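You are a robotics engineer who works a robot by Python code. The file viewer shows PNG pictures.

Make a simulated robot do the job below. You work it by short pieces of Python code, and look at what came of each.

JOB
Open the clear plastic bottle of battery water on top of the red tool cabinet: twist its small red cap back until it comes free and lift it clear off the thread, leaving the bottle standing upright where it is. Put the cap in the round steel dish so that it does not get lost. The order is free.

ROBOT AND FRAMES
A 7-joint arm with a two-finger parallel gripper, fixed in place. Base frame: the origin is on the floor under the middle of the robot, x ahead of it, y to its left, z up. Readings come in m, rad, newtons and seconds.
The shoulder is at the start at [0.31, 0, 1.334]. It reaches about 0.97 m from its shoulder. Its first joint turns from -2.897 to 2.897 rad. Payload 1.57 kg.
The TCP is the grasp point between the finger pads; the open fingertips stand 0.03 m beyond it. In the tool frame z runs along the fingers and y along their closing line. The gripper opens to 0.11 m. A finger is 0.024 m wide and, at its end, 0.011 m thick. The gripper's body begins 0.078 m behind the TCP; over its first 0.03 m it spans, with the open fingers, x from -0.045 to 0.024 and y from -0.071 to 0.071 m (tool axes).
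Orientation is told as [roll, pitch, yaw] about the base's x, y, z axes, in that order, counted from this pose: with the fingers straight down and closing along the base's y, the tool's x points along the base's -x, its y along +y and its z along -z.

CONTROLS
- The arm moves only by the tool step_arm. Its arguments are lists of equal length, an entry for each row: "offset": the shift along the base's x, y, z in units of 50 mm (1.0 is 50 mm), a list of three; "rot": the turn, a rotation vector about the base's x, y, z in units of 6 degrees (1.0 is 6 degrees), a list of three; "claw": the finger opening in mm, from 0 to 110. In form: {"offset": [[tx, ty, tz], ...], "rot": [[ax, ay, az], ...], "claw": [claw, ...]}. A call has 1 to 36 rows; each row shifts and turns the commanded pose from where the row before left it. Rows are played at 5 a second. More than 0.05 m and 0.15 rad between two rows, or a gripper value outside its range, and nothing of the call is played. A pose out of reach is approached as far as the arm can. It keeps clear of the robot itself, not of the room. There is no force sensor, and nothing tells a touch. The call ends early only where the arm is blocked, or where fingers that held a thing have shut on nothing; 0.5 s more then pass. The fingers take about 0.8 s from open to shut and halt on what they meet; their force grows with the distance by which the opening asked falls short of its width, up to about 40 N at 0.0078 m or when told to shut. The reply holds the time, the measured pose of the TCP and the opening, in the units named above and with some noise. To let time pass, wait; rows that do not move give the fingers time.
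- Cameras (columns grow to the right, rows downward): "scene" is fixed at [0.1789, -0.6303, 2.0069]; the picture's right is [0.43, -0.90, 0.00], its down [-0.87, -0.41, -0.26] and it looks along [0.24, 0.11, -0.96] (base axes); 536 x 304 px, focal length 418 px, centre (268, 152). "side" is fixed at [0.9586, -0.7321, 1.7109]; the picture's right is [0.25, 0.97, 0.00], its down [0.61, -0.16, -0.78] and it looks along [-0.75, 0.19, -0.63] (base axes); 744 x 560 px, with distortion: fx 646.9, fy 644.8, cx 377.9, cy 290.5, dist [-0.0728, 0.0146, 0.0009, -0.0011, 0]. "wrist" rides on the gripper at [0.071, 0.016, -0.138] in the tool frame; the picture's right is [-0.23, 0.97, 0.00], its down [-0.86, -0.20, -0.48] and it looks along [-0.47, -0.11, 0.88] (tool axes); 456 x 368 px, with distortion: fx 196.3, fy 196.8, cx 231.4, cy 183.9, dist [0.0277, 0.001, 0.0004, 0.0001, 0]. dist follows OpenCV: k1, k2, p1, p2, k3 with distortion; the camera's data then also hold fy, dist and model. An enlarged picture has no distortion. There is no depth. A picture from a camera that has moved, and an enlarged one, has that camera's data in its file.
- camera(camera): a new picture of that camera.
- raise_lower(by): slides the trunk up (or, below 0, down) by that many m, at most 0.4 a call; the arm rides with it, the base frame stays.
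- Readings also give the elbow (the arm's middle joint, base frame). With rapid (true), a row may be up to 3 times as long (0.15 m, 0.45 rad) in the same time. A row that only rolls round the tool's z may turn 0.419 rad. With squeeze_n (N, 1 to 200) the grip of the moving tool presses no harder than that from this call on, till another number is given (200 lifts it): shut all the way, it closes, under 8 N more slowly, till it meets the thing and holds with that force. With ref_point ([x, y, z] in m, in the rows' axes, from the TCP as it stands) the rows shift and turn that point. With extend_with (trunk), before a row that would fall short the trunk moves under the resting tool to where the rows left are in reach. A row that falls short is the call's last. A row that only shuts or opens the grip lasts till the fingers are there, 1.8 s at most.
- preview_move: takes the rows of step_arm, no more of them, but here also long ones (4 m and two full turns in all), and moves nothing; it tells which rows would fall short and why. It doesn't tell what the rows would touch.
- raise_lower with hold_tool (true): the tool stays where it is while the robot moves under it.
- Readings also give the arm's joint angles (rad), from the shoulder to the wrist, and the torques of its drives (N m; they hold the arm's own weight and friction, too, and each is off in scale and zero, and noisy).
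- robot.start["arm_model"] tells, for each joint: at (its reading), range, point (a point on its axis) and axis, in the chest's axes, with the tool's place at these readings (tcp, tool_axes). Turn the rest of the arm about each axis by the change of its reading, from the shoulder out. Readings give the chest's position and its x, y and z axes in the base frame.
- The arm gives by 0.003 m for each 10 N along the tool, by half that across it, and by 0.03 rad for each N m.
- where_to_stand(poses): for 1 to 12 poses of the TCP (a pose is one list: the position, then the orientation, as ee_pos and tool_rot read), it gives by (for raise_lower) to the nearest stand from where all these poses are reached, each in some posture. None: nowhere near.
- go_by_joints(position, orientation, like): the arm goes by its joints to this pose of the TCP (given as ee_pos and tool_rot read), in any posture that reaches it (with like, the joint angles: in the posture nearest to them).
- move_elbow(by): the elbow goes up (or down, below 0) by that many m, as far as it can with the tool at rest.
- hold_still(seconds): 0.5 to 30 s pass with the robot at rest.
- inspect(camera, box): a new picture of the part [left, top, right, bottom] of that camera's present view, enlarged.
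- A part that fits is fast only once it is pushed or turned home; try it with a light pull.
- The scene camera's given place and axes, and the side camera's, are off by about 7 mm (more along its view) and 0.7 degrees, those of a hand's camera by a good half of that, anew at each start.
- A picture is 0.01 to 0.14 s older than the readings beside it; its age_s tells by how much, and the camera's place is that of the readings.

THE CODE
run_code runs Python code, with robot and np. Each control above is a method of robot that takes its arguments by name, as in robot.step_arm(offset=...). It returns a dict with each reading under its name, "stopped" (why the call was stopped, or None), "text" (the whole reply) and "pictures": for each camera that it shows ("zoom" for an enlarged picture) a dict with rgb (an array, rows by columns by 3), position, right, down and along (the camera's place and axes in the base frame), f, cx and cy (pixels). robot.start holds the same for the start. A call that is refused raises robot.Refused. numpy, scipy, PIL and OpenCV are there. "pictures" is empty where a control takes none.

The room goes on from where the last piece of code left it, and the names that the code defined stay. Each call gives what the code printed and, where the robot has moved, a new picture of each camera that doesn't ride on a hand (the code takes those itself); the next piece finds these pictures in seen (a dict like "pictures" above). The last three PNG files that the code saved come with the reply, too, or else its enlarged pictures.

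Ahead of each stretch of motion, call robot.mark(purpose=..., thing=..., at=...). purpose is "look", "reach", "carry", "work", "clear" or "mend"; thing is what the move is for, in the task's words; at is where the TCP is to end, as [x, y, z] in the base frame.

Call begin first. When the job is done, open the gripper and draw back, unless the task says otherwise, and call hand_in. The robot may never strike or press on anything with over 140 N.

Request:
begin()

```text
The code runs in /workdir/runs/start0.
t: 0.0
ee_pos: [0.4431, -0.3716, 1.3575]
tool_rot: [0.0, 0.0, 0.001]
opening: 0.1101
joint angles: [2.122, 1.806, -0.988, 1.915, 2.03, -2.011, -0.033]
joint torques: [0.49, 18.72, 10.59, -1.87, 0.23, 0.1, 0.37]
elbow: [0.1458, -0.331, 1.4445]
trunk travel left (down, up): [-0.509, 0.101]
chest position: [0.3094, -0.0023, 1.333]
chest axes: [[1.0, 0.0004, -0.0002], [-0.0004, 1.0, 0.0007], [0.0002, -0.0007, 1.0]]
at 0 s; pictures: scene, side
```

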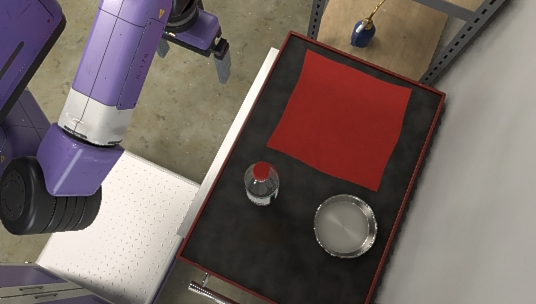

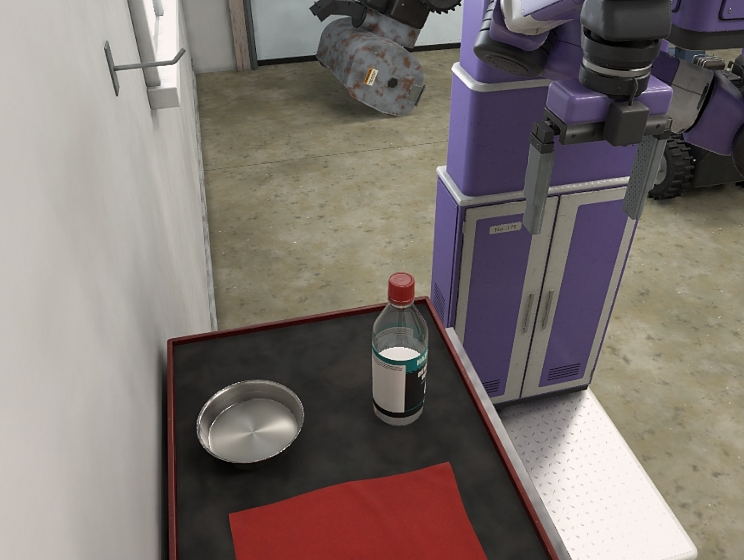

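```python
import numpy as np, cv2
from PIL import Image
print({k:v for k,v in robot.start.items() if k!='pictures'})
for k,p in robot.start['pictures'].items():
    print(k,{a:b for a,b in p.items() if a!='rgb'})
z1=robot.inspect(camera='side',box=[320,255,490,435])
z2=robot.inspect(camera='scene',box=[215,145,315,220])
w=robot.camera(camera='wrist')
for n,r in (('z1',z1),('z2',z2),('w',w)):
    for k,p in r['pictures'].items():
        print(n,k,p['rgb'].shape,{a:b for a,b in p.items() if a!='rgb'})
        Image.fromarray(p['rgb']).save(n+'.png')
```

```text
{'stopped': None, 'text': 't: 0.0\nee_pos: [0.4431, -0.3716, 1.3575]\ntool_rot: [0.0, 0.0, 0.001]\nopening: 0.1101\njoint angles: [2.122, 1.806, -0.988, 1.915, 2.03, -2.011, -0.033]\njoint torques: [0.49, 18.72, 10.59, -1.87, 0.23, 0.1, 0.37]\nelbow: [0.1458, -0.331, 1.4445]\ntrunk travel left (down, up): [-0.509, 0.101]\nchest position: [0.3094, -0.0023, 1.333]\nchest axes: [[1.0, 0.0004, -0.0002], [-0.0004, 1.0, 0.0007], [0.0002, -0.0007, 1.0]]', 't': 0.0, 'ee_pos': [0.4431, -0.3716, 1.3575], 'tool_rot': [0.0, 0.0, 0.001], 'opening': 0.1101, 'joint angles': [2.122, 1.806, -0.988, 1.915, 2.03, -2.011, -0.033], 'joint torques': [0.49, 18.72, 10.59, -1.87, 0.23, 0.1, 0.37], 'elbow': [0.1458, -0.331, 1.4445], 'trunk travel left (down, up)': [-0.509, 0.101], 'chest position': [0.3094, -0.0023, 1.333], 'chest axes': [[1.0, 0.0004, -0.0002], [-0.0004, 1.0, 0.0007], [0.0002, -0.0007, 1.0]], 'arm_model': {'at': [2.12302, 1.80659, -0.98733, 1.9155, 2.02964, -2.0101, -0.03281], 'range': [[-2.86234, 2.86234], [-1.46608, 2.16421], [-2.56563, 2.56563], [0.03491, 2.56563], [-2.86234, 2.86234], [-2.00713, 2.00713], [-3.00197, 3.00197]], 'point': [[-0.0003, 0.0011, 0.1008], [-0.0003, 0.001, 0.0008], [-0.0587, -0.0938, 0.0276], [-0.1653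, -0.3273, 0.1105], [-0.0757, -0.3643, 0.1719], [0.1325, -0.3709, 0.2698], [0.1325, -0.371, 0.1998]], 'axis': [[0.0002, -0.0007, -1.0], [-0.8513, 0.5246, -0.0005], [-0.5101, -0.8276, 0.2341], [-0.3669, 0.4556, 0.8111], [0.9045, -0.029, 0.4254], [-0.0323, -0.9995, 0.0007], [0.0002, -0.0007, -1.0]], 'slides': [False, False, False, False, False, False, False], 'tcp': [0.1325, -0.3711, 0.0268], 'tool_axes': [[-1.0, -0.0004, -0.0002], [-0.0004, 1.0, -0.0007], [0.0002, -0.0007, -1.0]]}}
scene {'position': array([ 0.1789, -0.6303,  2.0069]), 'right': array([ 0.4267, -0.9044,  0.    ]), 'down': array([-0.8721, -0.4115, -0.2649]), 'along': array([ 0.2396,  0.1131, -0.9643]), 'f': 417.6, 'cx': 268.0, 'cy': 152.0, 'age_s': 0.036}
wrist {'position': array([ 0.3724, -0.3559,  1.4948]), 'right': array([ 2.248e-01,  9.744e-01, -3.000e-04]), 'down': array([ 0.8555, -0.1973,  0.4787]), 'along': array([ 0.4664, -0.1078, -0.878 ]), 'f': 196.3, 'cx': 231.4, 'cy': 183.9, 'fy': 196.8, 'dist': array([0.0277, 0.001 , 0.0004, 0.0001, 0.    ]), 'model': 'radial', 'age_s': 0.052}
side {'position': array([ 0.9586, -0.7321,  1.7109]), 'right': array([0.2483, 0.9687, 0.    ]), 'down': array([ 0.6082, -0.1559, -0.7783]), 'along': array([-0.7539,  0.1933, -0.6279]), 'f': 646.9, 'cx': 377.9, 'cy': 290.5, 'fy': 644.8, 'dist': array([-0.0728,  0.0146,  0.0009, -0.0011,  0.    ]), 'model': 'radial', 'age_s': 0.029}
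z1 zoom (564, 744, 3) {'position': array([ 0.9586, -0.7321,  1.7109]), 'right': array([0.2483, 0.9687, 0.    ]), 'down': array([ 0.6082, -0.1559, -0.7783]), 'along': array([-0.7539,  0.1933, -0.6279]), 'f': 2012.2, 'cx': 286.8, 'cy': 111.0, 'age_s': 0.029}
z2 zoom (304, 536, 3) {'position': array([ 0.1789, -0.6303,  2.0069]), 'right': array([ 0.4267, -0.9044,  0.    ]), 'down': array([-0.8721, -0.4115, -0.2649]), 'along': array([ 0.2396,  0.1131, -0.9643]), 'f': 1692.7, 'cx': 280.2, 'cy': 28.4, 'age_s': 0.036}
w wrist (368, 456, 3) {'position': array([ 0.3724, -0.3559,  1.4948]), 'right': array([ 2.248e-01,  9.744e-01, -3.000e-04]), 'down': array([ 0.8555, -0.1973,  0.4787]), 'along': array([ 0.4664, -0.1078, -0.878 ]), 'f': 196.3, 'cx': 231.4, 'cy': 183.9, 'fy': 196.8, 'dist': array([0.0277, 0.001 , 0.0004, 0.0001, 0.    ]), 'model': 'radial', 'age_s': 0.052}
at 0 s; pictures: z1.png, z2.png, w.png
```

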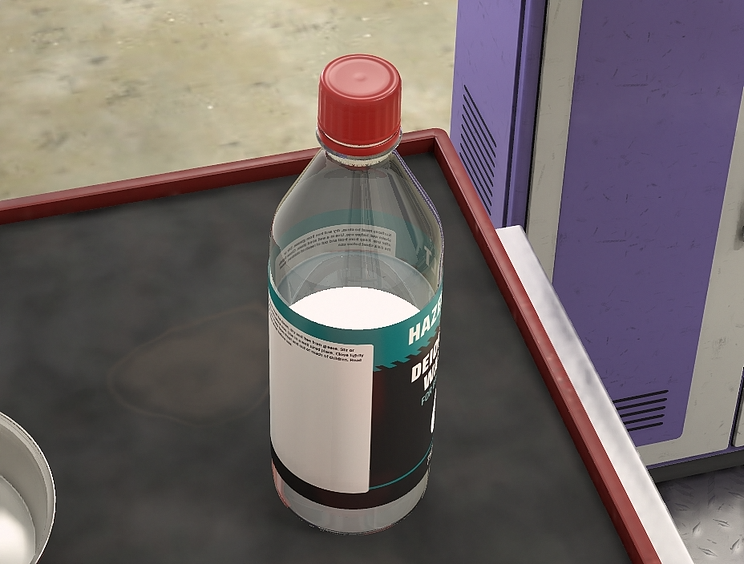

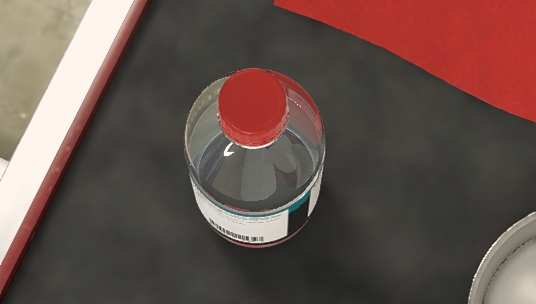

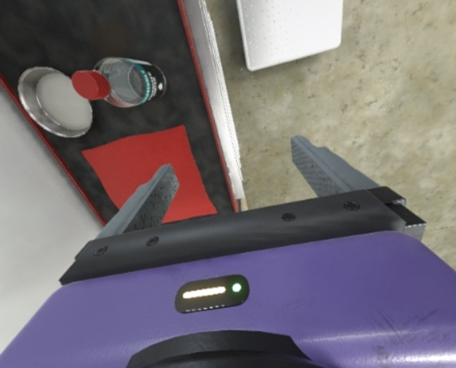

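```python
def ray(p,u,v):
    if 'dist' in p:
        K=np.array([[p['f'],0,p['cx']],[0,p['fy'],p['cy']],[0,0,1]])
        x,y=cv2.undistortPoints(np.array([[[u,v]]],float),K,np.array(p['dist']))[0,0]
    else:
        x,y=(u-p['cx'])/p['f'],(v-p['cy'])/p['f']
    d=np.array(p['along'])+x*np.array(p['right'])+y*np.array(p['down'])
    return np.array(p['position']),d/np.linalg.norm(d)
def proj(p,X):
    X=np.atleast_2d(X)-np.array(p['position'])
    c=np.stack([X@p['right'],X@p['down'],X@p['along']],1)
    if 'dist' in p:
        K=np.array([[p['f'],0,p['cx']],[0,p['fy'],p['cy']],[0,0,1]])
        return cv2.projectPoints(c,np.zeros(3),np.zeros(3),K,np.array(p['dist']))[0][:,0]
    return np.stack([p['cx']+p['f']*c[:,0]/c[:,2],p['cy']+p['f']*c[:,1]/c[:,2]],1)
def tri(*rays):
    A=np.zeros((3,3));b=np.zeros(3)
    for o,d in rays:
        M=np.eye(3)-np.outer(d,d);A+=M;b+=M@o
    X=np.linalg.solve(A,b)
    return X,[np.linalg.norm((np.eye(3)-np.outer(d,d))@(X-o)) for o,d in rays]
def onz(r,z):
    o,d=r;return o+d*(z-o[2])/d[2]
Z1=z1['pictures']['zoom'];Z2=z2['pictures']['zoom'];W=w['pictures']['wrist']
print(tri(ray(Z1,360,76),ray(Z2,253,100)))
print(tri(ray(Z1,360,76),ray(Z2,253,100),ray(W,86,84)))
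S=robot.start['pictures']['side'];C=robot.start['pictures']['scene']
print('corner near robot',tri(ray(S,427,297),ray(C,178,258)))
print('cloth',tri(ray(S,449,462),ray(C,267,146)),tri(ray(S,229,514),ray(C,378,191)))
def zoom(cam,box,name):
    r=robot.inspect(camera=cam,box=box);p=r['pictures']['zoom'];Image.fromarray(p['rgb']).save(name+'.png');return p
Za=zoom('side',[365,262,440,322],'a')
Zb=zoom('side',[180,365,320,475],'b')
Zc=zoom('scene',[290,185,400,265],'c')
```

```text
(array([ 0.33919803, -0.54119026,  1.20717518]), [np.float64(0.001268131418955978), np.float64(0.0012681314189560131)])
(array([ 0.33988249, -0.54109042,  1.20700691]), [np.float64(0.001567716698057972), np.float64(0.001234663652555784), np.float64(0.0010812651956161985)])
corner near robot (array([ 0.10484721, -0.42318328,  0.96626038]), [np.float64(0.0017603471125150639), np.float64(0.001760347112515076)])
cloth (array([ 0.45239031, -0.49896537,  0.96013514]), [np.float64(0.0007360814605995068), np.float64(0.0007360814605994548)]) (array([ 0.46363057, -0.80311259,  0.96594374]), [np.float64(0.0006616610715466867), np.float64(0.000661661071546525)])
at 0 s; pictures: a.png, b.png, c.png
```

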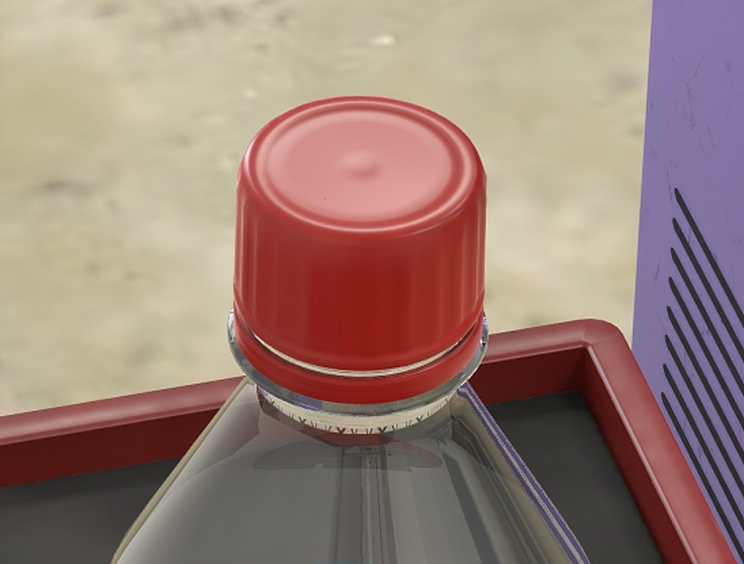

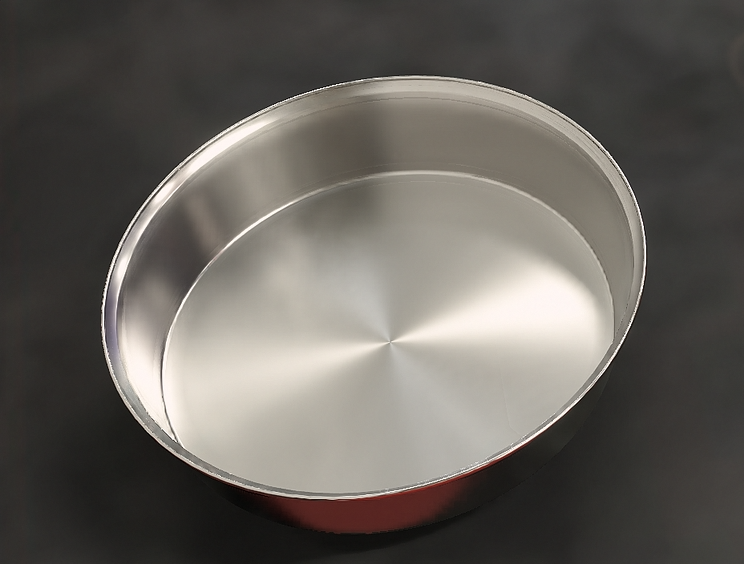

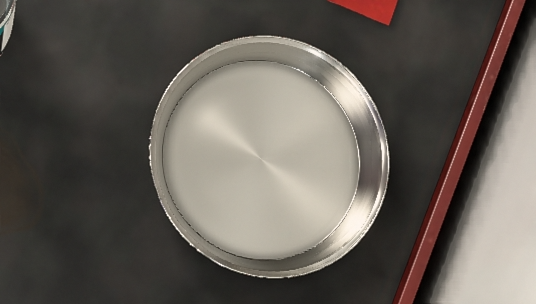

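```python
D,e=tri(ray(Zb,390,342),ray(Zc,263,159));print('dish floor',D,e)
Zd=zoom('scene',[230,150,295,205],'d')
Zw=zoom('wrist',[60,45,180,125],'e')
cap,e=tri(ray(Za,362,164),ray(Z2,253,100));print(cap,e)
dist=(cap-Za['position'])@Za['along'];print('f',Za['f'],'diam',250/Za['f']*dist)
def circ(c,r,n=120):
    a=np.linspace(0,2*np.pi,n);return np.array(c)+r*np.stack([np.cos(a),np.sin(a),0*a],1)
def draw(p,curves,name,col=(0,255,0)):
    im=np.ascontiguousarray(p['rgb'].copy())
    for c in curves:
        for q in proj(p,c): cv2.circle(im,(int(round(q[0])),int(round(q[1]))),0,col,-1)
    Image.fromarray(im).save(name+'.png')
# heights at the front of the cap
hd=(cap-Za['position']);hd[2]=0;hd/=np.linalg.norm(hd)
def front(p,u,v,r):
    o,d=ray(p,u,v);t=((cap-r*hd-o)@hd)/(d@hd);return o+t*d
for n,v,r in (('cap bottom',369,.0157),('band top',377,.0157),('band bottom',403,.0157),('ring',416,.017)): print(n,front(Za,360,v,r))
print('bottle r',(443-268)/2/Z1['f']*((cap-[0,0,.12]-Z1['position'])@Z1['along']))
print('bottle base', front(Z1,352,535,.035))
from scipy.optimize import least_squares
pb=[(103,320),(400,76),(646,250),(350,499),(200,150),(560,410),(150,440),(600,143)]
pc=[(149,160),(389,160),(265,36),(275,278)]
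def res(x):
    r=[]
    for p,pts in ((Zb,pb),(Zc,pc)):
        for u,v in pts:
            q=onz(ray(p,u,v),x[2]);r.append(np.hypot(q[0]-x[0],q[1]-x[1])-x[3])
    return r
s=least_squares(res,[*D[:2],1.0,.08]);print('rim',s.x,np.round(s.fun,4))
draw(Z1,[circ([*cap[:2],z],r) for z,r in ((cap[2],.015),(.96,.035),(.97,.038),(1.1,.038))],'f')
print(robot.where_to_stand(poses=[[.34,-.541,1.21,0,0,y] for y in (-2,-1,0,1,2,3)]+[[*D[:2],1.0,0,0,y] for y in (0,1.5,3)]))
```

```text
dish floor [ 0.34295334 -0.75812865  0.97334927] [np.float64(0.000589891801548785), np.float64(0.0005898918015489685)]
[ 0.3392519  -0.54114252  1.20692722] [np.float64(0.0012482090625562587), np.float64(0.001248209062556199)]
f 6059.9 diam 0.0338406212208827
cap bottom [ 0.35406045 -0.54639921  1.18359476]
band top [ 0.35406992 -0.5463685   1.18217991]
band bottom [ 0.35410084 -0.54626821  1.1775605 ]
ring [ 0.35535896 -0.5465999   1.1763397 ]
bottle r 0.038946289229574334
bottle base [ 0.37306899 -0.55025228  0.96023923]
rim [ 0.34226721 -0.75819845  1.00228199  0.0747426 ] [ 0.0003  0.0001 -0.0007  0.0003 -0.0004 -0.0023  0.0019 -0.0003  0.0021
 -0.0014  0.0012 -0.0009]
{'stopped': None, 'text': 'by: None', 'by': None, 'pictures': {}}
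at 0 s; pictures: scene, side, d.png, e.png, f.png
```

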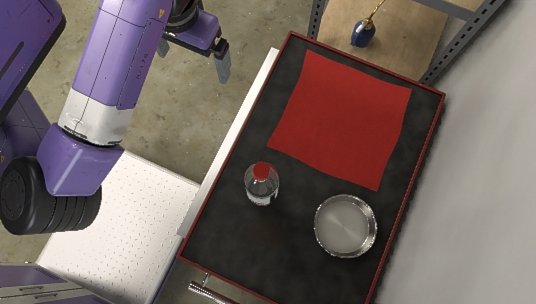

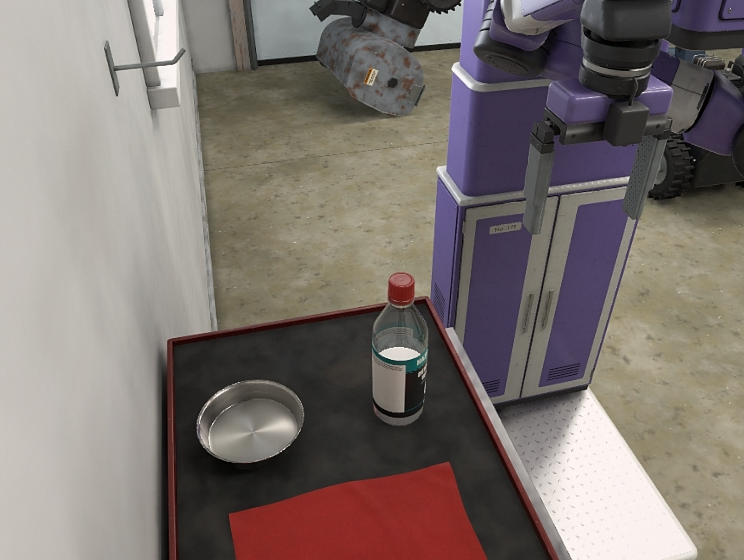

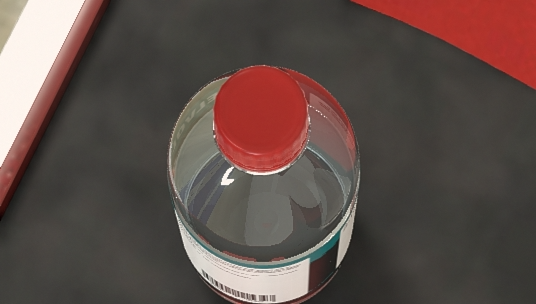

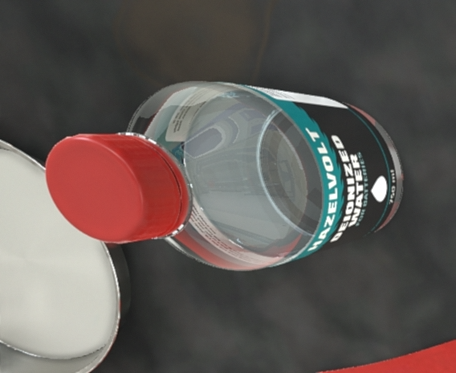

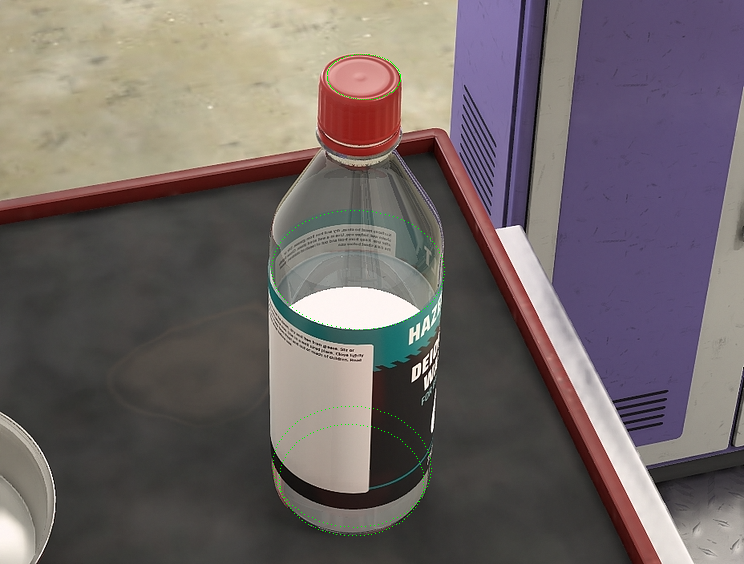

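```python
from scipy.spatial.transform import Rotation as R
R0=np.diag([-1.,1,-1])
def Rt(rpy): return R.from_euler('xyz',rpy).as_matrix()@R0
def fingers(pos,rpy,op):
    M=Rt(rpy);out=[]
    for s in (-1,1):
        c=np.array([[-.012,s*op/2,.03],[.012,s*op/2,.03],[.012,s*(op/2+.011),.03],[-.012,s*(op/2+.011),.03],[-.012,s*op/2,.03]])
        segs=[np.linspace(c[i],c[i+1],30) for i in range(4)]+[np.linspace(c[i],c[i]-[0,0,.03],20) for i in range(2)]
        out.append(np.array(pos)+np.vstack(segs)@M.T)
    return out
st=robot.start
F=fingers(st['ee_pos'],st['tool_rot'],st['opening'])
Fa=zoom('side',[505,130,675,250],'a');draw(Fa,F,'a')
Fb=zoom('scene',[170,30,260,100],'b');draw(Fb,F,'b')
Fc=zoom('wrist',[110,100,350,260],'c');draw(Fc,F,'c')
def rows(dp,rv,n,claw):
    return dict(offset=[list(np.array(dp)/n/.05)]*n,rot=[list(np.degrees(rv)/n/6)]*n,claw=[claw]*n)
def cat(*rs): return {k:sum([r[k] for r in rs],[]) for k in ('offset','rot','claw')}
p0=np.array(st['ee_pos'])
for yaw in (-2.6,-2.9,-3.14,-3.4,-3.7):
    r=robot.preview_move(**cat(rows(np.array([.3395,-.541,1.28])-p0,[0,0,yaw],4,70),rows([0,0,-.065],[0,0,0],1,70),rows([0,0,0],[0,0,6.2],31,70)))
    print(yaw,r['text'])
```

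```text
-2.6 would fall short: row 31, 32, 33, 34, 35, 36 (row 31: joint 7 at its end (1 is at the shoulder); short by 0.0 m and 0.227 rad; another posture of the arm reaches the last pose; with extend_with the robot looks for a place from which the rows are in reach)
-2.9 would fall short: row 32, 33, 34, 35, 36 (row 32: joint 6, 7 at its end (1 is at the shoulder); short by 0.001 m and 0.122 rad; another posture of the arm reaches the last pose; with extend_with the robot looks for a place from which the rows are in reach)
-3.14 would fall short: row 33, 34, 35, 36 (row 33: joint 7 at its end (1 is at the shoulder); short by 0.001 m and 0.087 rad; another posture of the arm reaches the last pose; with extend_with the robot looks for a place from which the rows are in reach)
-3.4 would fall short: row 35, 36 (row 35: joint 7 at its end (1 is at the shoulder); short by 0.001 m and 0.227 rad; another posture of the arm reaches the last pose; with extend_with the robot looks for a place from which the rows are in reach)
-3.7 would fall short: row 5, 36 (row 5: the arm would meet the robot's body; short by 0.05 m and 0.0 rad; another posture of the arm reaches the last pose; with extend_with the robot looks for a place from which the rows are in reach)
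at 0 s; pictures: scene, side, a.png, b.png, c.png
```

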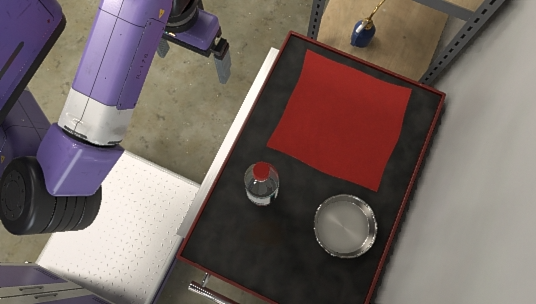

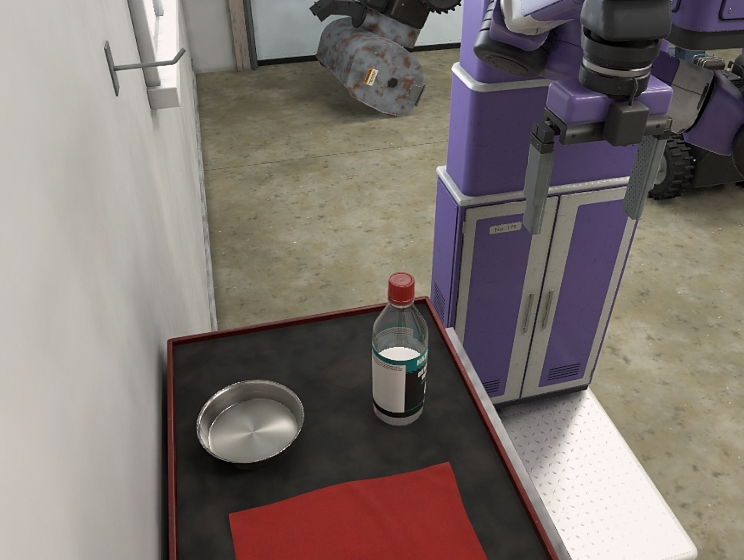

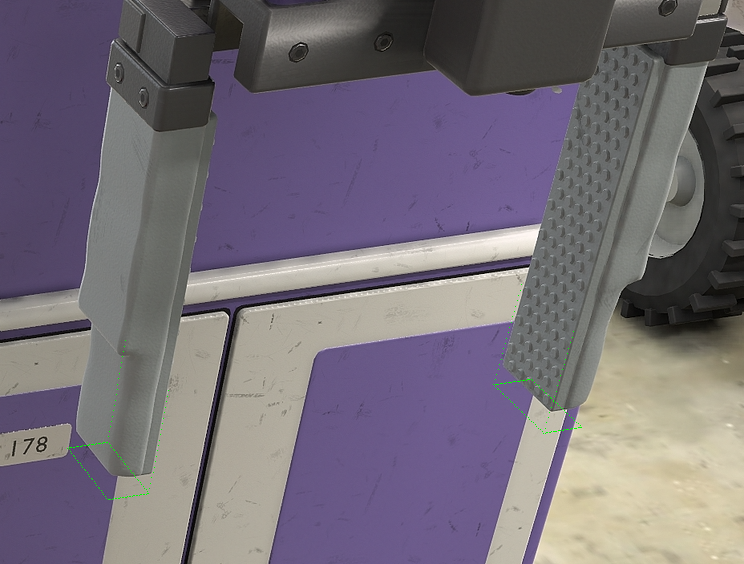

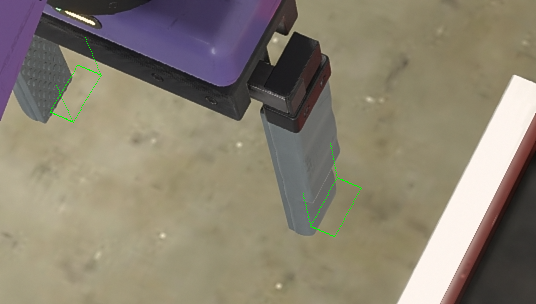

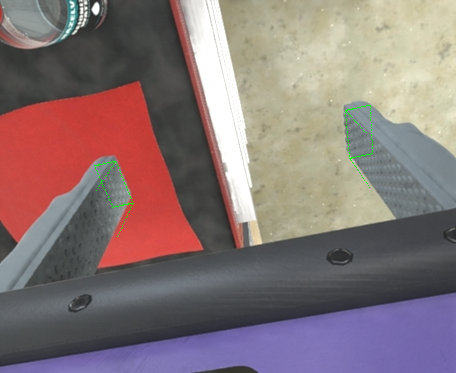

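```python
def prof(n,ramp=3):
    v=np.array([min(1,(i+1)/(ramp+1),(n-i)/(ramp+1)) for i in range(n)]);return v/v.sum()
def seg(dp,rv,n,c0,c1=None,ramp=3):
    c1=c0 if c1 is None else c1
    v=prof(n,ramp);s=np.cumsum(v)
    return dict(offset=[[float(x) for x in np.array(dp)*a/.05] for a in v],rot=[[float(x) for x in np.degrees(rv)*a/6] for a in v],claw=[float(np.clip(c0+(c1-c0)*a,0,110)) for a in s])
hover=np.array([.342,-.544,1.258])
mv=seg(hover-p0,[0,0,-3.2],24,110,60,ramp=2)
print(np.abs(np.radians(np.array(mv['rot'])*6)).max())
pv=robot.preview_move(**cat(mv,rows([0,0,-.055],[0,0,0],3,60)));print(pv['text'])
if 'would fall short' not in pv['text'] or 'none' in pv['text'].lower():
    robot.mark(purpose='reach',thing='red cap of the bottle',at=[.342,-.544,1.215])
    r=robot.step_arm(**mv);print(r['text'])
    F=fingers(r['ee_pos'],r['tool_rot'],r['opening'])
    Ha=zoom('side',[340,210,470,315],'a');draw(Ha,F,'a')
    Hb=zoom('scene',[215,130,315,205],'b');draw(Hb,F,'b')
    Hc=zoom('wrist',[160,90,300,210],'c');draw(Hc,F,'c')
```

```text
0.1454545454545455
every row is in reach
t: 6.2
ee_pos: [0.3407, -0.5434, 1.2588]
tool_rot: [-0.004, -0.002, 3.082]
opening: 0.0589
joint angles: [2.264, 1.841, -1.417, 1.545, 1.843, -1.728, 2.525]
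joint torques: [0.47, 22.98, 11.71, -0.79, 0.14, 0.21, 0.29]
elbow: [0.1048, -0.3054, 1.4413]
joints allow a turn about the tool's z of: [0.0, -5.585]
trunk travel left (down, up): [-0.509, 0.101]
chest position: [0.3092, -0.0026, 1.3332]
chest axes: [[1.0, 0.0, -0.0001], [0.0, 1.0, 0.0009], [0.0001, -0.0009, 1.0]]
at 6 s; pictures: scene, side, a.png, b.png, c.png
```

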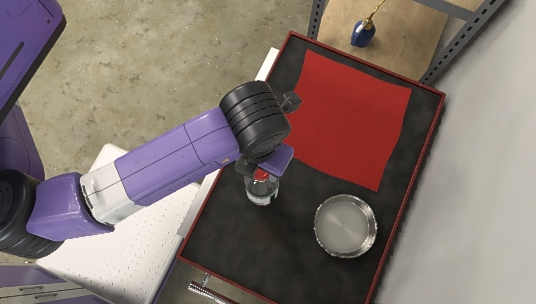

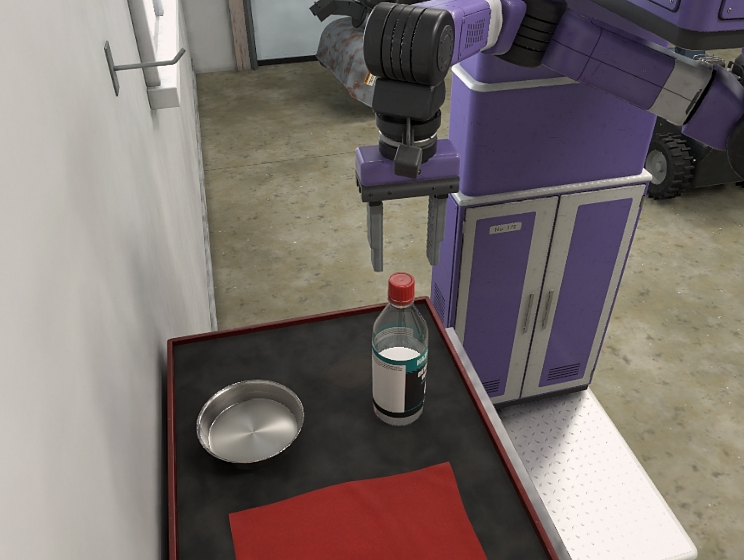

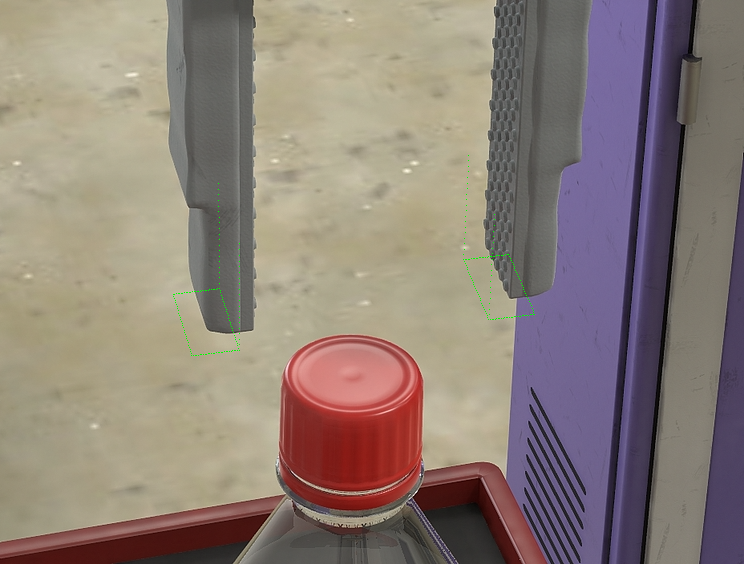

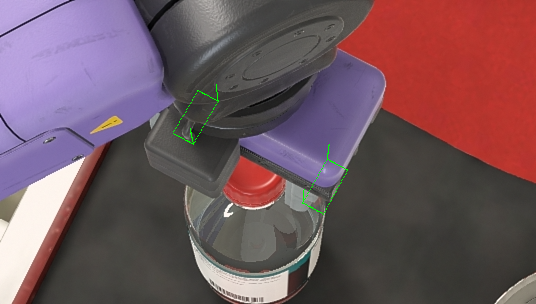

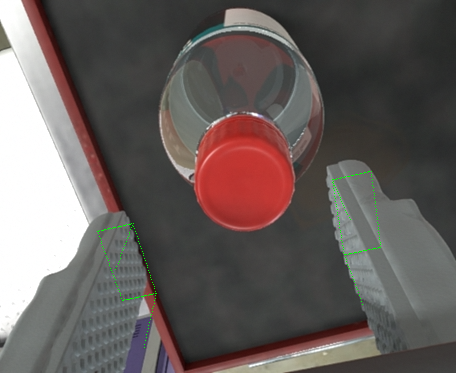

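```python
rh=r
print(tri(ray(Ha,334,391),ray(Hc,249.5,200)))
Hc2=zoom('wrist',[190,115,285,185],'c');print({a:b for a,b in Hc2.items() if a!='rgb'})
Image.fromarray(Hc2['rgb']).resize((Hc2['rgb'].shape[1]*2,Hc2['rgb'].shape[0]*2),Image.BICUBIC).save('c.png')
Wh=robot.camera(camera='wrist');print(Wh['text']);Wh=Wh['pictures']['wrist'];Image.fromarray(Wh['rgb']).resize((912,736),Image.BICUBIC).save('b.png')
Ha2=zoom('side',[355,235,455,310],'a')
```

```text
(array([ 0.34309796, -0.54776306,  1.20562605]), [np.float64(0.00023647891265604027), np.float64(0.00023647891265603753)])
{'position': array([ 0.4121, -0.5628,  1.3961]), 'right': array([-0.2832, -0.9591, -0.0041]), 'down': array([-0.8415,  0.2464,  0.4808]), 'along': array([-0.4601,  0.1396, -0.8768]), 'f': 943.3, 'cx': 198.8, 'cy': 348.1, 'age_s': 0.046}
taken
at 6 s; pictures: c.png, b.png, a.png
```

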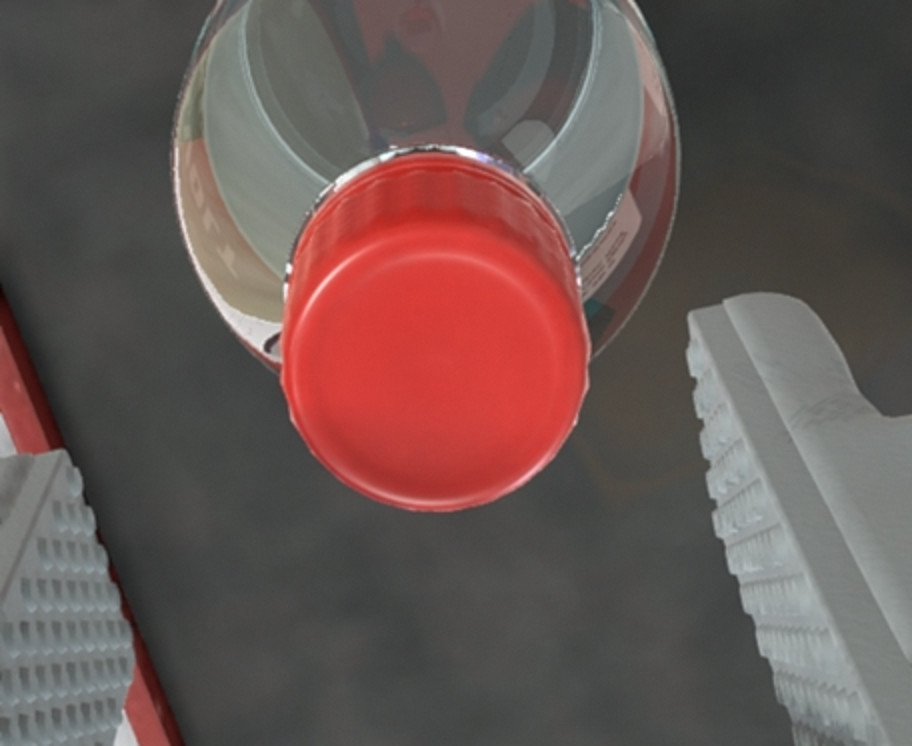

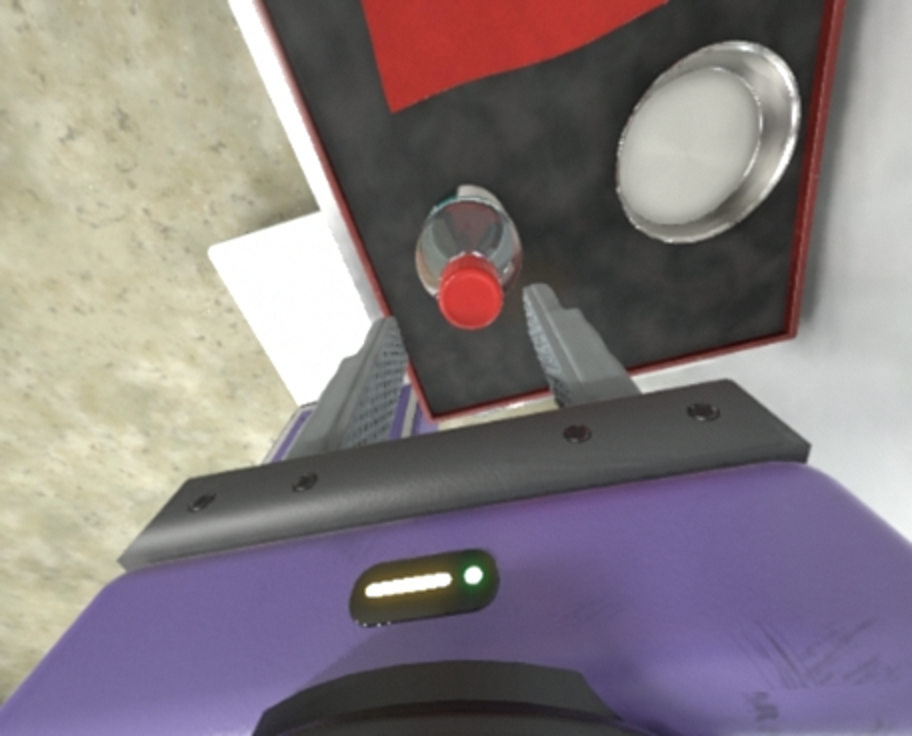

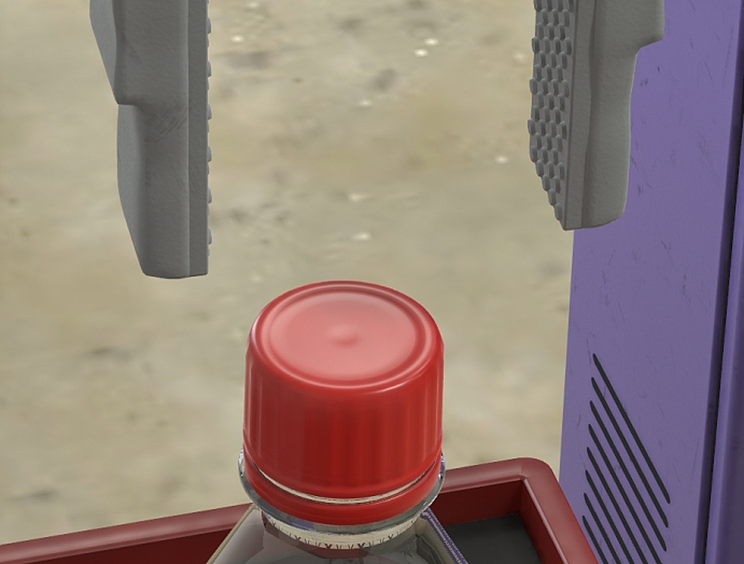

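```python
h2=lambda u,v:((u-.5)/2,(v-.5)/2)
poses={'s':(np.array(st['ee_pos']),Rt(st['tool_rot']),st['opening']),'h':(np.array(rh['ee_pos']),Rt(rh['tool_rot']),rh['opening'])}
obs=[('side',Fa,('s',-1,1),(552,410),3),('side',Fa,('s',1,1),(505,366),4),('side',Fa,('s',-1,-1),(152,473),3),
('scene',Fb,('s',-1,1),(72,77),3),('scene',Fb,('s',1,1),(46,121),3),
('wrist',Fc,('s',1,-1),(116,157),1.5),('wrist',Fc,('s',-1,-1),(132,200),2),('wrist',Fc,('s',1,1),(344,106),1.5),
('side',Ha2,('h',1,1),(207,274),2),('side',Ha2,('h',1,-1),(564,230),2),('side',Ha2,('h',-1,-1),(534,156),6),
('wrist',Hc2,('h',1,-1),h2(66,450),2),('wrist',Hc2,('h',1,1),h2(689,312),2),('wrist',Hc2,('h',-1,-1),h2(132,665),5),
('side',Za,0,(362,164),3),('side',Ha2,0,(344,334),2),('scene',Zd,0,(261,110),3),('wrist',Zw,0,(83,187),3),('wrist',Hc2,0,h2(435,373),1.5),
('side',S,1,(449,462),1),('scene',C,1,(267,146),1),('wrist',Fc,1,(139,82),1.5),('wrist',Wh,1,h2(392,113),1),
('side',Zb,2,(390,342),2),('scene',Zc,2,(263,159),2),('wrist',Wh,2,h2(688,152),2),
('side',S,3,(427,297),1.5),('scene',C,3,(178,258),1.5),('wrist',Wh,3,h2(430,420),1.5),
('side',S,4,(167,339),1.5),('wrist',Wh,4,h2(797,337),1.5),
('side',S,5,(229,514),1),('scene',C,5,(378,191),1),('wrist',W,5,(81,151),1)]
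ci={'side':0,'scene':1,'wrist':2}
def corr(p,cam,x):
    e=x[6*ci[cam]:6*ci[cam]+6];M=np.stack([p['right'],p['down'],p['along']],1)
    q=dict(p);q['position']=p['position']+M@e[:3];M2=M@R.from_rotvec(e[3:]).as_matrix()
    q['right'],q['down'],q['along']=M2.T;return q
P0=np.array([cap,[.452,-.499,.96],D,[.105,-.423,.966],[.1,-.87,.966],[.464,-.803,.966]])
def resb(x):
    out=[]
    P=x[27:].reshape(-1,3);g=x[18:21];dp={'s':x[21:24],'h':x[24:27]}
    for cam,p,k,uv,s in obs:
        q=corr(p,cam,x)
        if cam=='wrist': q['position']=q['position']+(dp['s'] if p['position'][2]>1.45 else dp['h'])
        if isinstance(k,tuple):
            t,M,op=poses[k[0]];X=t+dp[k[0]]+M@np.array([k[1]*(.012+g[0]),k[2]*(op/2+g[1]),.03+g[2]])
        else: X=P[k]
        out+=list((proj(q,X)[0]-uv)/s)
    for i,(a,b) in enumerate(((.005,.008),(.005,.008),(.0025,.0045))):
        out+=list(x[6*i:6*i+3]/(a*np.array([1,1,1.5])))+list(x[6*i+3:6*i+6]/b)
    out+=list(g/.001)+list(x[21:27]/.0005)
    return out
sb=least_squares(resb,np.r_[np.zeros(27),P0.ravel()],x_scale=.001)
xb=sb.x;cov=np.linalg.inv(sb.jac.T@sb.jac)
np.set_printoptions(precision=4,suppress=True,linewidth=150)
print(xb[:18].reshape(3,6),xb[18:27],xb[27:].reshape(-1,3),np.sqrt(np.diag(cov))[27:36],np.round(sb.fun,1),sep='\n')
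capc=xb[27:30];Dc=xb[33:36]
cs=[circ(capc,.013),circ(capc-[0,0,.003],.0167),circ(capc-[0,0,.023],.0167)]
draw(corr(Ha2,'side',xb),cs+F,'a');draw(corr(Hc2,'wrist',xb),cs+F,'b');draw(corr(Zd,'scene',xb),cs,'c')
```

```text
[[-0.001   0.0032 -0.0054 -0.0022 -0.004   0.0033]
 [ 0.0047 -0.0003  0.0028  0.0001  0.0052  0.0068]
 [ 0.0013  0.0031 -0.0024 -0.0032  0.0025  0.0005]]
[-0.0002  0.001   0.0003 -0.     -0.0001  0.0001 -0.      0.0002 -0.0001]
[[ 0.344  -0.548   1.2053]
 [ 0.458  -0.5066  0.9585]
 [ 0.3464 -0.766   0.9705]
 [ 0.1117 -0.4295  0.9643]
 [ 0.108  -0.8875  0.9653]
 [ 0.4659 -0.8115  0.9604]]
[0.0006 0.0005 0.0013 0.0011 0.0011 0.003  0.0018 0.0014 0.0029]
[ 0.4  0.7 -0.2 -0.2  0.5  0.4  0.2 -0.4 -0.2  0.5 -3.  -2.  -1.7 -2.5 -1.6 -2.1 -0.1 -0.1 -0.7 -0.2 -1.  -1.2  0.8  1.2  0.8  1.2  0.8 -0.   0.1
 -0.1  0.6  0.2  0.5 -0.2  0.9  0.9  0.9  0.6  0.1  0.1 -0.3 -0.2 -0.6 -1.  -0.3 -0.7  0.1  0.   0.1  0.1  0.2 -0.  -0.1  0.4 -0.4 -0.5  0.5  0.6
  0.2  0.3  0.3  0.3  0.1  0.1 -0.5  0.5 -0.3  0.7 -0.2  0.6 -0.7 -0.3 -0.5  0.4  0.9 -0.1  0.4  0.   0.6  0.9  0.5  1.3 -0.6 -0.7  0.6  0.1 -0.2
  1.   0.3 -0.  -0.2  0.3 -0.1  0.4 -0.2]
at 6 s; pictures: a.png, b.png, c.png
```

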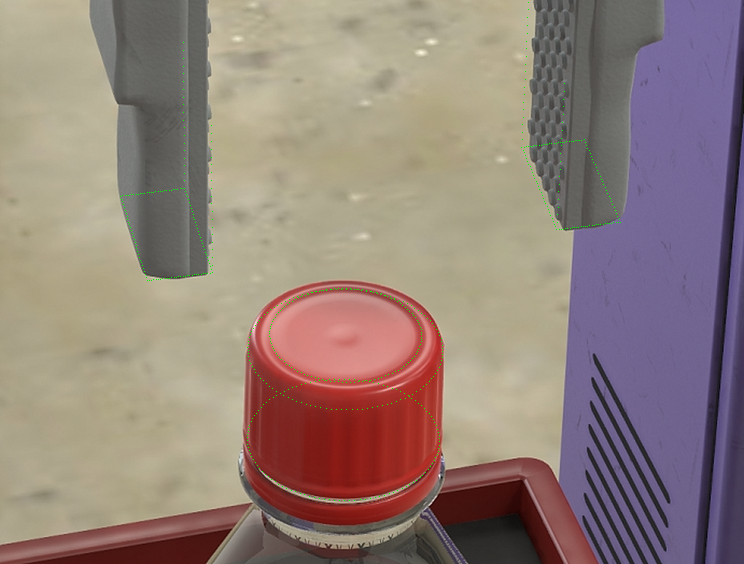

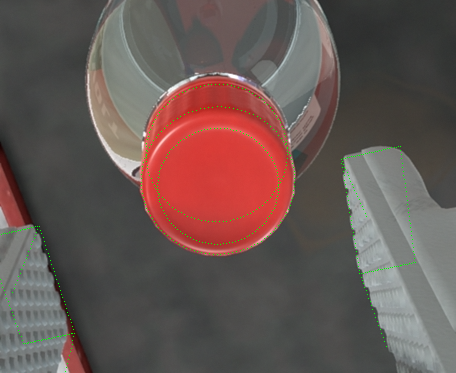

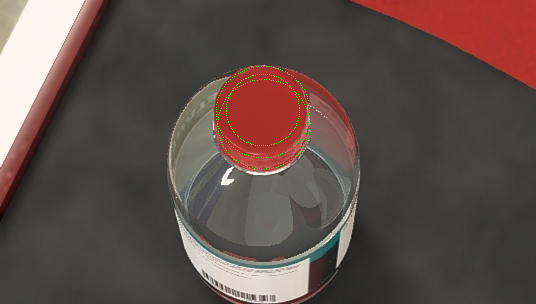

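```python
G=np.array([.344,-.548,1.217])
robot.mark(purpose='reach',thing='red cap of the bottle',at=G.tolist())
r=robot.step_arm(**seg(G-np.array(rh['ee_pos']),[0,0,0],5,60,46,ramp=2));print(r['text'])
rg0=r
def look(r,ring=True):
    F=fingers(r['ee_pos'],r['tool_rot'],r['opening'])
    ax=np.array(r['ee_pos']);c=[circ([ax[0],ax[1],capc[2]-.003],.0167)] if ring else []
    a=zoom('side',[350,250,450,325],'a');draw(corr(a,'side',xb),F+c,'a')
    b=zoom('wrist',[185,135,280,205],'b');draw(corr(b,'wrist',xb),F+c,'b')
    c=zoom('side',[320,255,490,435],'c')
    return a,b,c
L0=look(r)
```

```text
t: 7.8
ee_pos: [0.3446, -0.5492, 1.2188]
tool_rot: [-0.002, -0.002, 3.084]
opening: 0.045
joint angles: [2.258, 1.794, -1.47, 1.567, 1.794, -1.672, 2.531]
joint torques: [0.38, 22.67, 12.37, -1.74, 0.17, 0.24, 0.33]
elbow: [0.1006, -0.3101, 1.4211]
joints allow a turn about the tool's z of: [0.349, -5.411]
trunk travel left (down, up): [-0.509, 0.101]
chest position: [0.3092, -0.0026, 1.3327]
chest axes: [[1.0, 0.0, -0.0001], [0.0, 1.0, 0.0009], [0.0001, -0.0009, 1.0]]
at 8 s; pictures: scene, side, a.png, b.png, c.png
```

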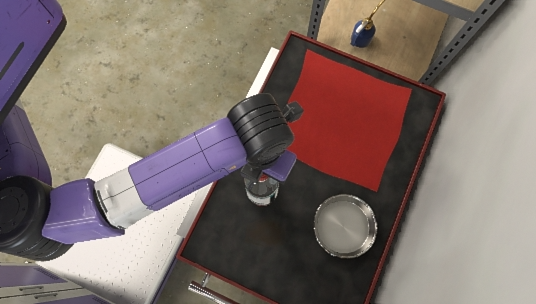

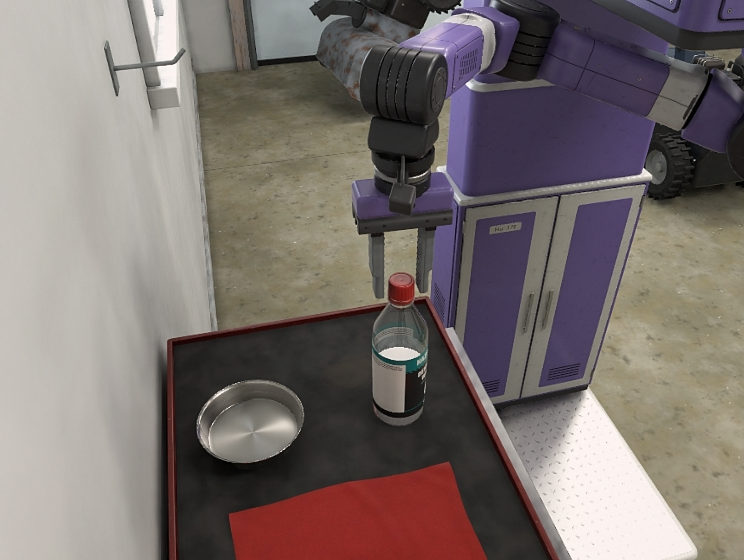

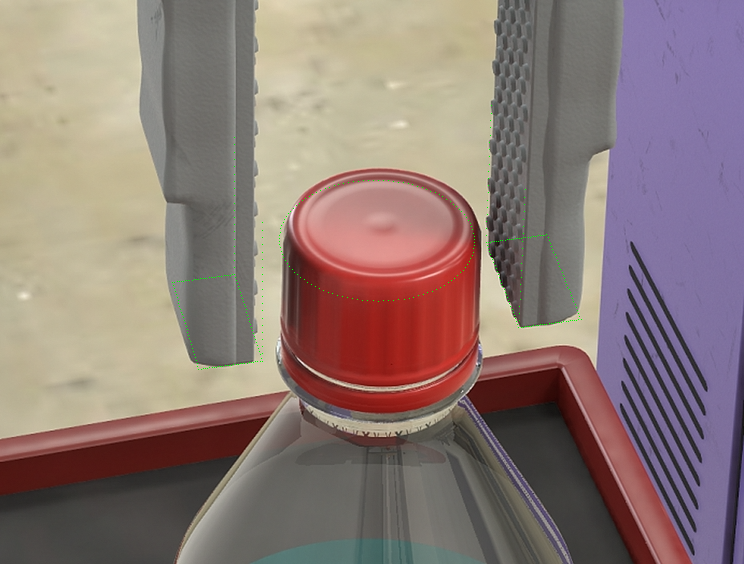

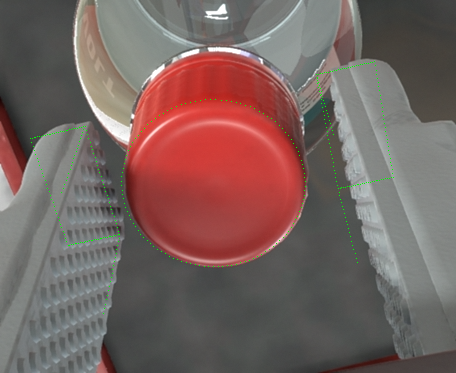

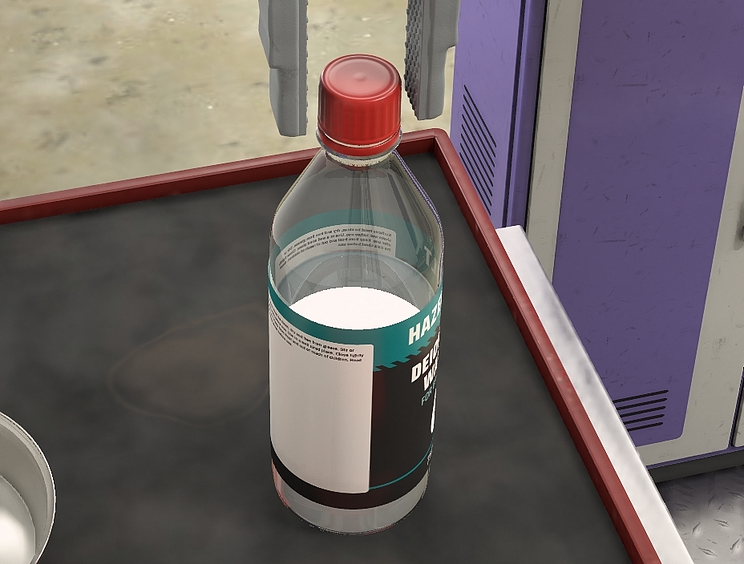

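```python
am=st['arm_model']
def fk(q):
    pts=np.array(am['point']);axs=np.array(am['axis']);tcp=np.array(am['tcp']);T=np.array(am['tool_axes'])
    for i in range(7):
        Q=R.from_rotvec(axs[i]/np.linalg.norm(axs[i])*(q[i]-am['at'][i])).as_matrix();o=pts[i].copy()
        pts[i+1:]=(pts[i+1:]-o)@Q.T+o;axs[i+1:]=axs[i+1:]@Q.T;tcp=Q@(tcp-o)+o;T=T@Q.T
    J=np.vstack([np.cross(axs,tcp-pts).T,axs.T]);return tcp,T,J
def show(r):
    t,T,J=fk(r['joint angles'])
    print(r['t'],r['stopped'],r['ee_pos'],r['tool_rot'],r['opening'],'fk',t@np.array(r['chest axes'])+r['chest position'],'tau',r['joint torques'],'q7',r['joint angles'][6])
print(fk(rg0['joint angles'])[2])
show(rg0)
r=robot.step_arm(offset=[[-.004,.018,-.02],[0,0,0]],rot=[[0,0,0]]*2,claw=[38,0]);show(r);rg1=r
robot.mark(purpose='work',thing='red cap of the bottle',at=[.344,-.548,1.216])
r=robot.step_arm(**rows([0,0,-.006],[0,0,0],3,0));show(r);rg2=r
L1=look(r)
```

```text
[[-0.5483 -0.0717  0.2064  0.1831  0.1499  0.1907 -0.    ]
 [-0.0339 -0.087  -0.0621  0.2454  0.1897 -0.1506 -0.    ]
 [-0.0001  0.4023  0.3647 -0.071  -0.0003 -0.0003  0.    ]
 [ 0.0002 -0.773  -0.6187  0.0618  0.7808 -0.6199 -0.0018]
 [-0.0007  0.6344 -0.7537  0.2348 -0.6168 -0.7847 -0.    ]
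 [-1.     -0.0006  0.2218  0.9701  0.0995  0.0012 -1.    ]]
7.8 None [0.3446, -0.5492, 1.2188] [-0.002, -0.002, 3.084] 0.045 fk [ 0.3428 -0.5498  1.2205] tau [0.38, 22.67, 12.37, -1.74, 0.17, 0.24, 0.33] q7 2.531
8.5 None [0.3459, -0.5481, 1.2186] [-0.002, -0.002, 3.084] 0.0333 fk [ 0.3427 -0.5487  1.2194] tau [0.8, 21.72, 11.84, -0.82, -0.02, 0.1, 0.25] q7 2.532
9.2 None [0.3461, -0.5477, 1.2185] [0.001, -0.001, 3.084] 0.0333 fk [ 0.3431 -0.5488  1.2201] tau [-0.81, 17.3, 6.65, 0.3, 0.4, 0.2, 0.37] q7 2.536
at 9 s; pictures: scene, side, a.png, b.png, c.png
```

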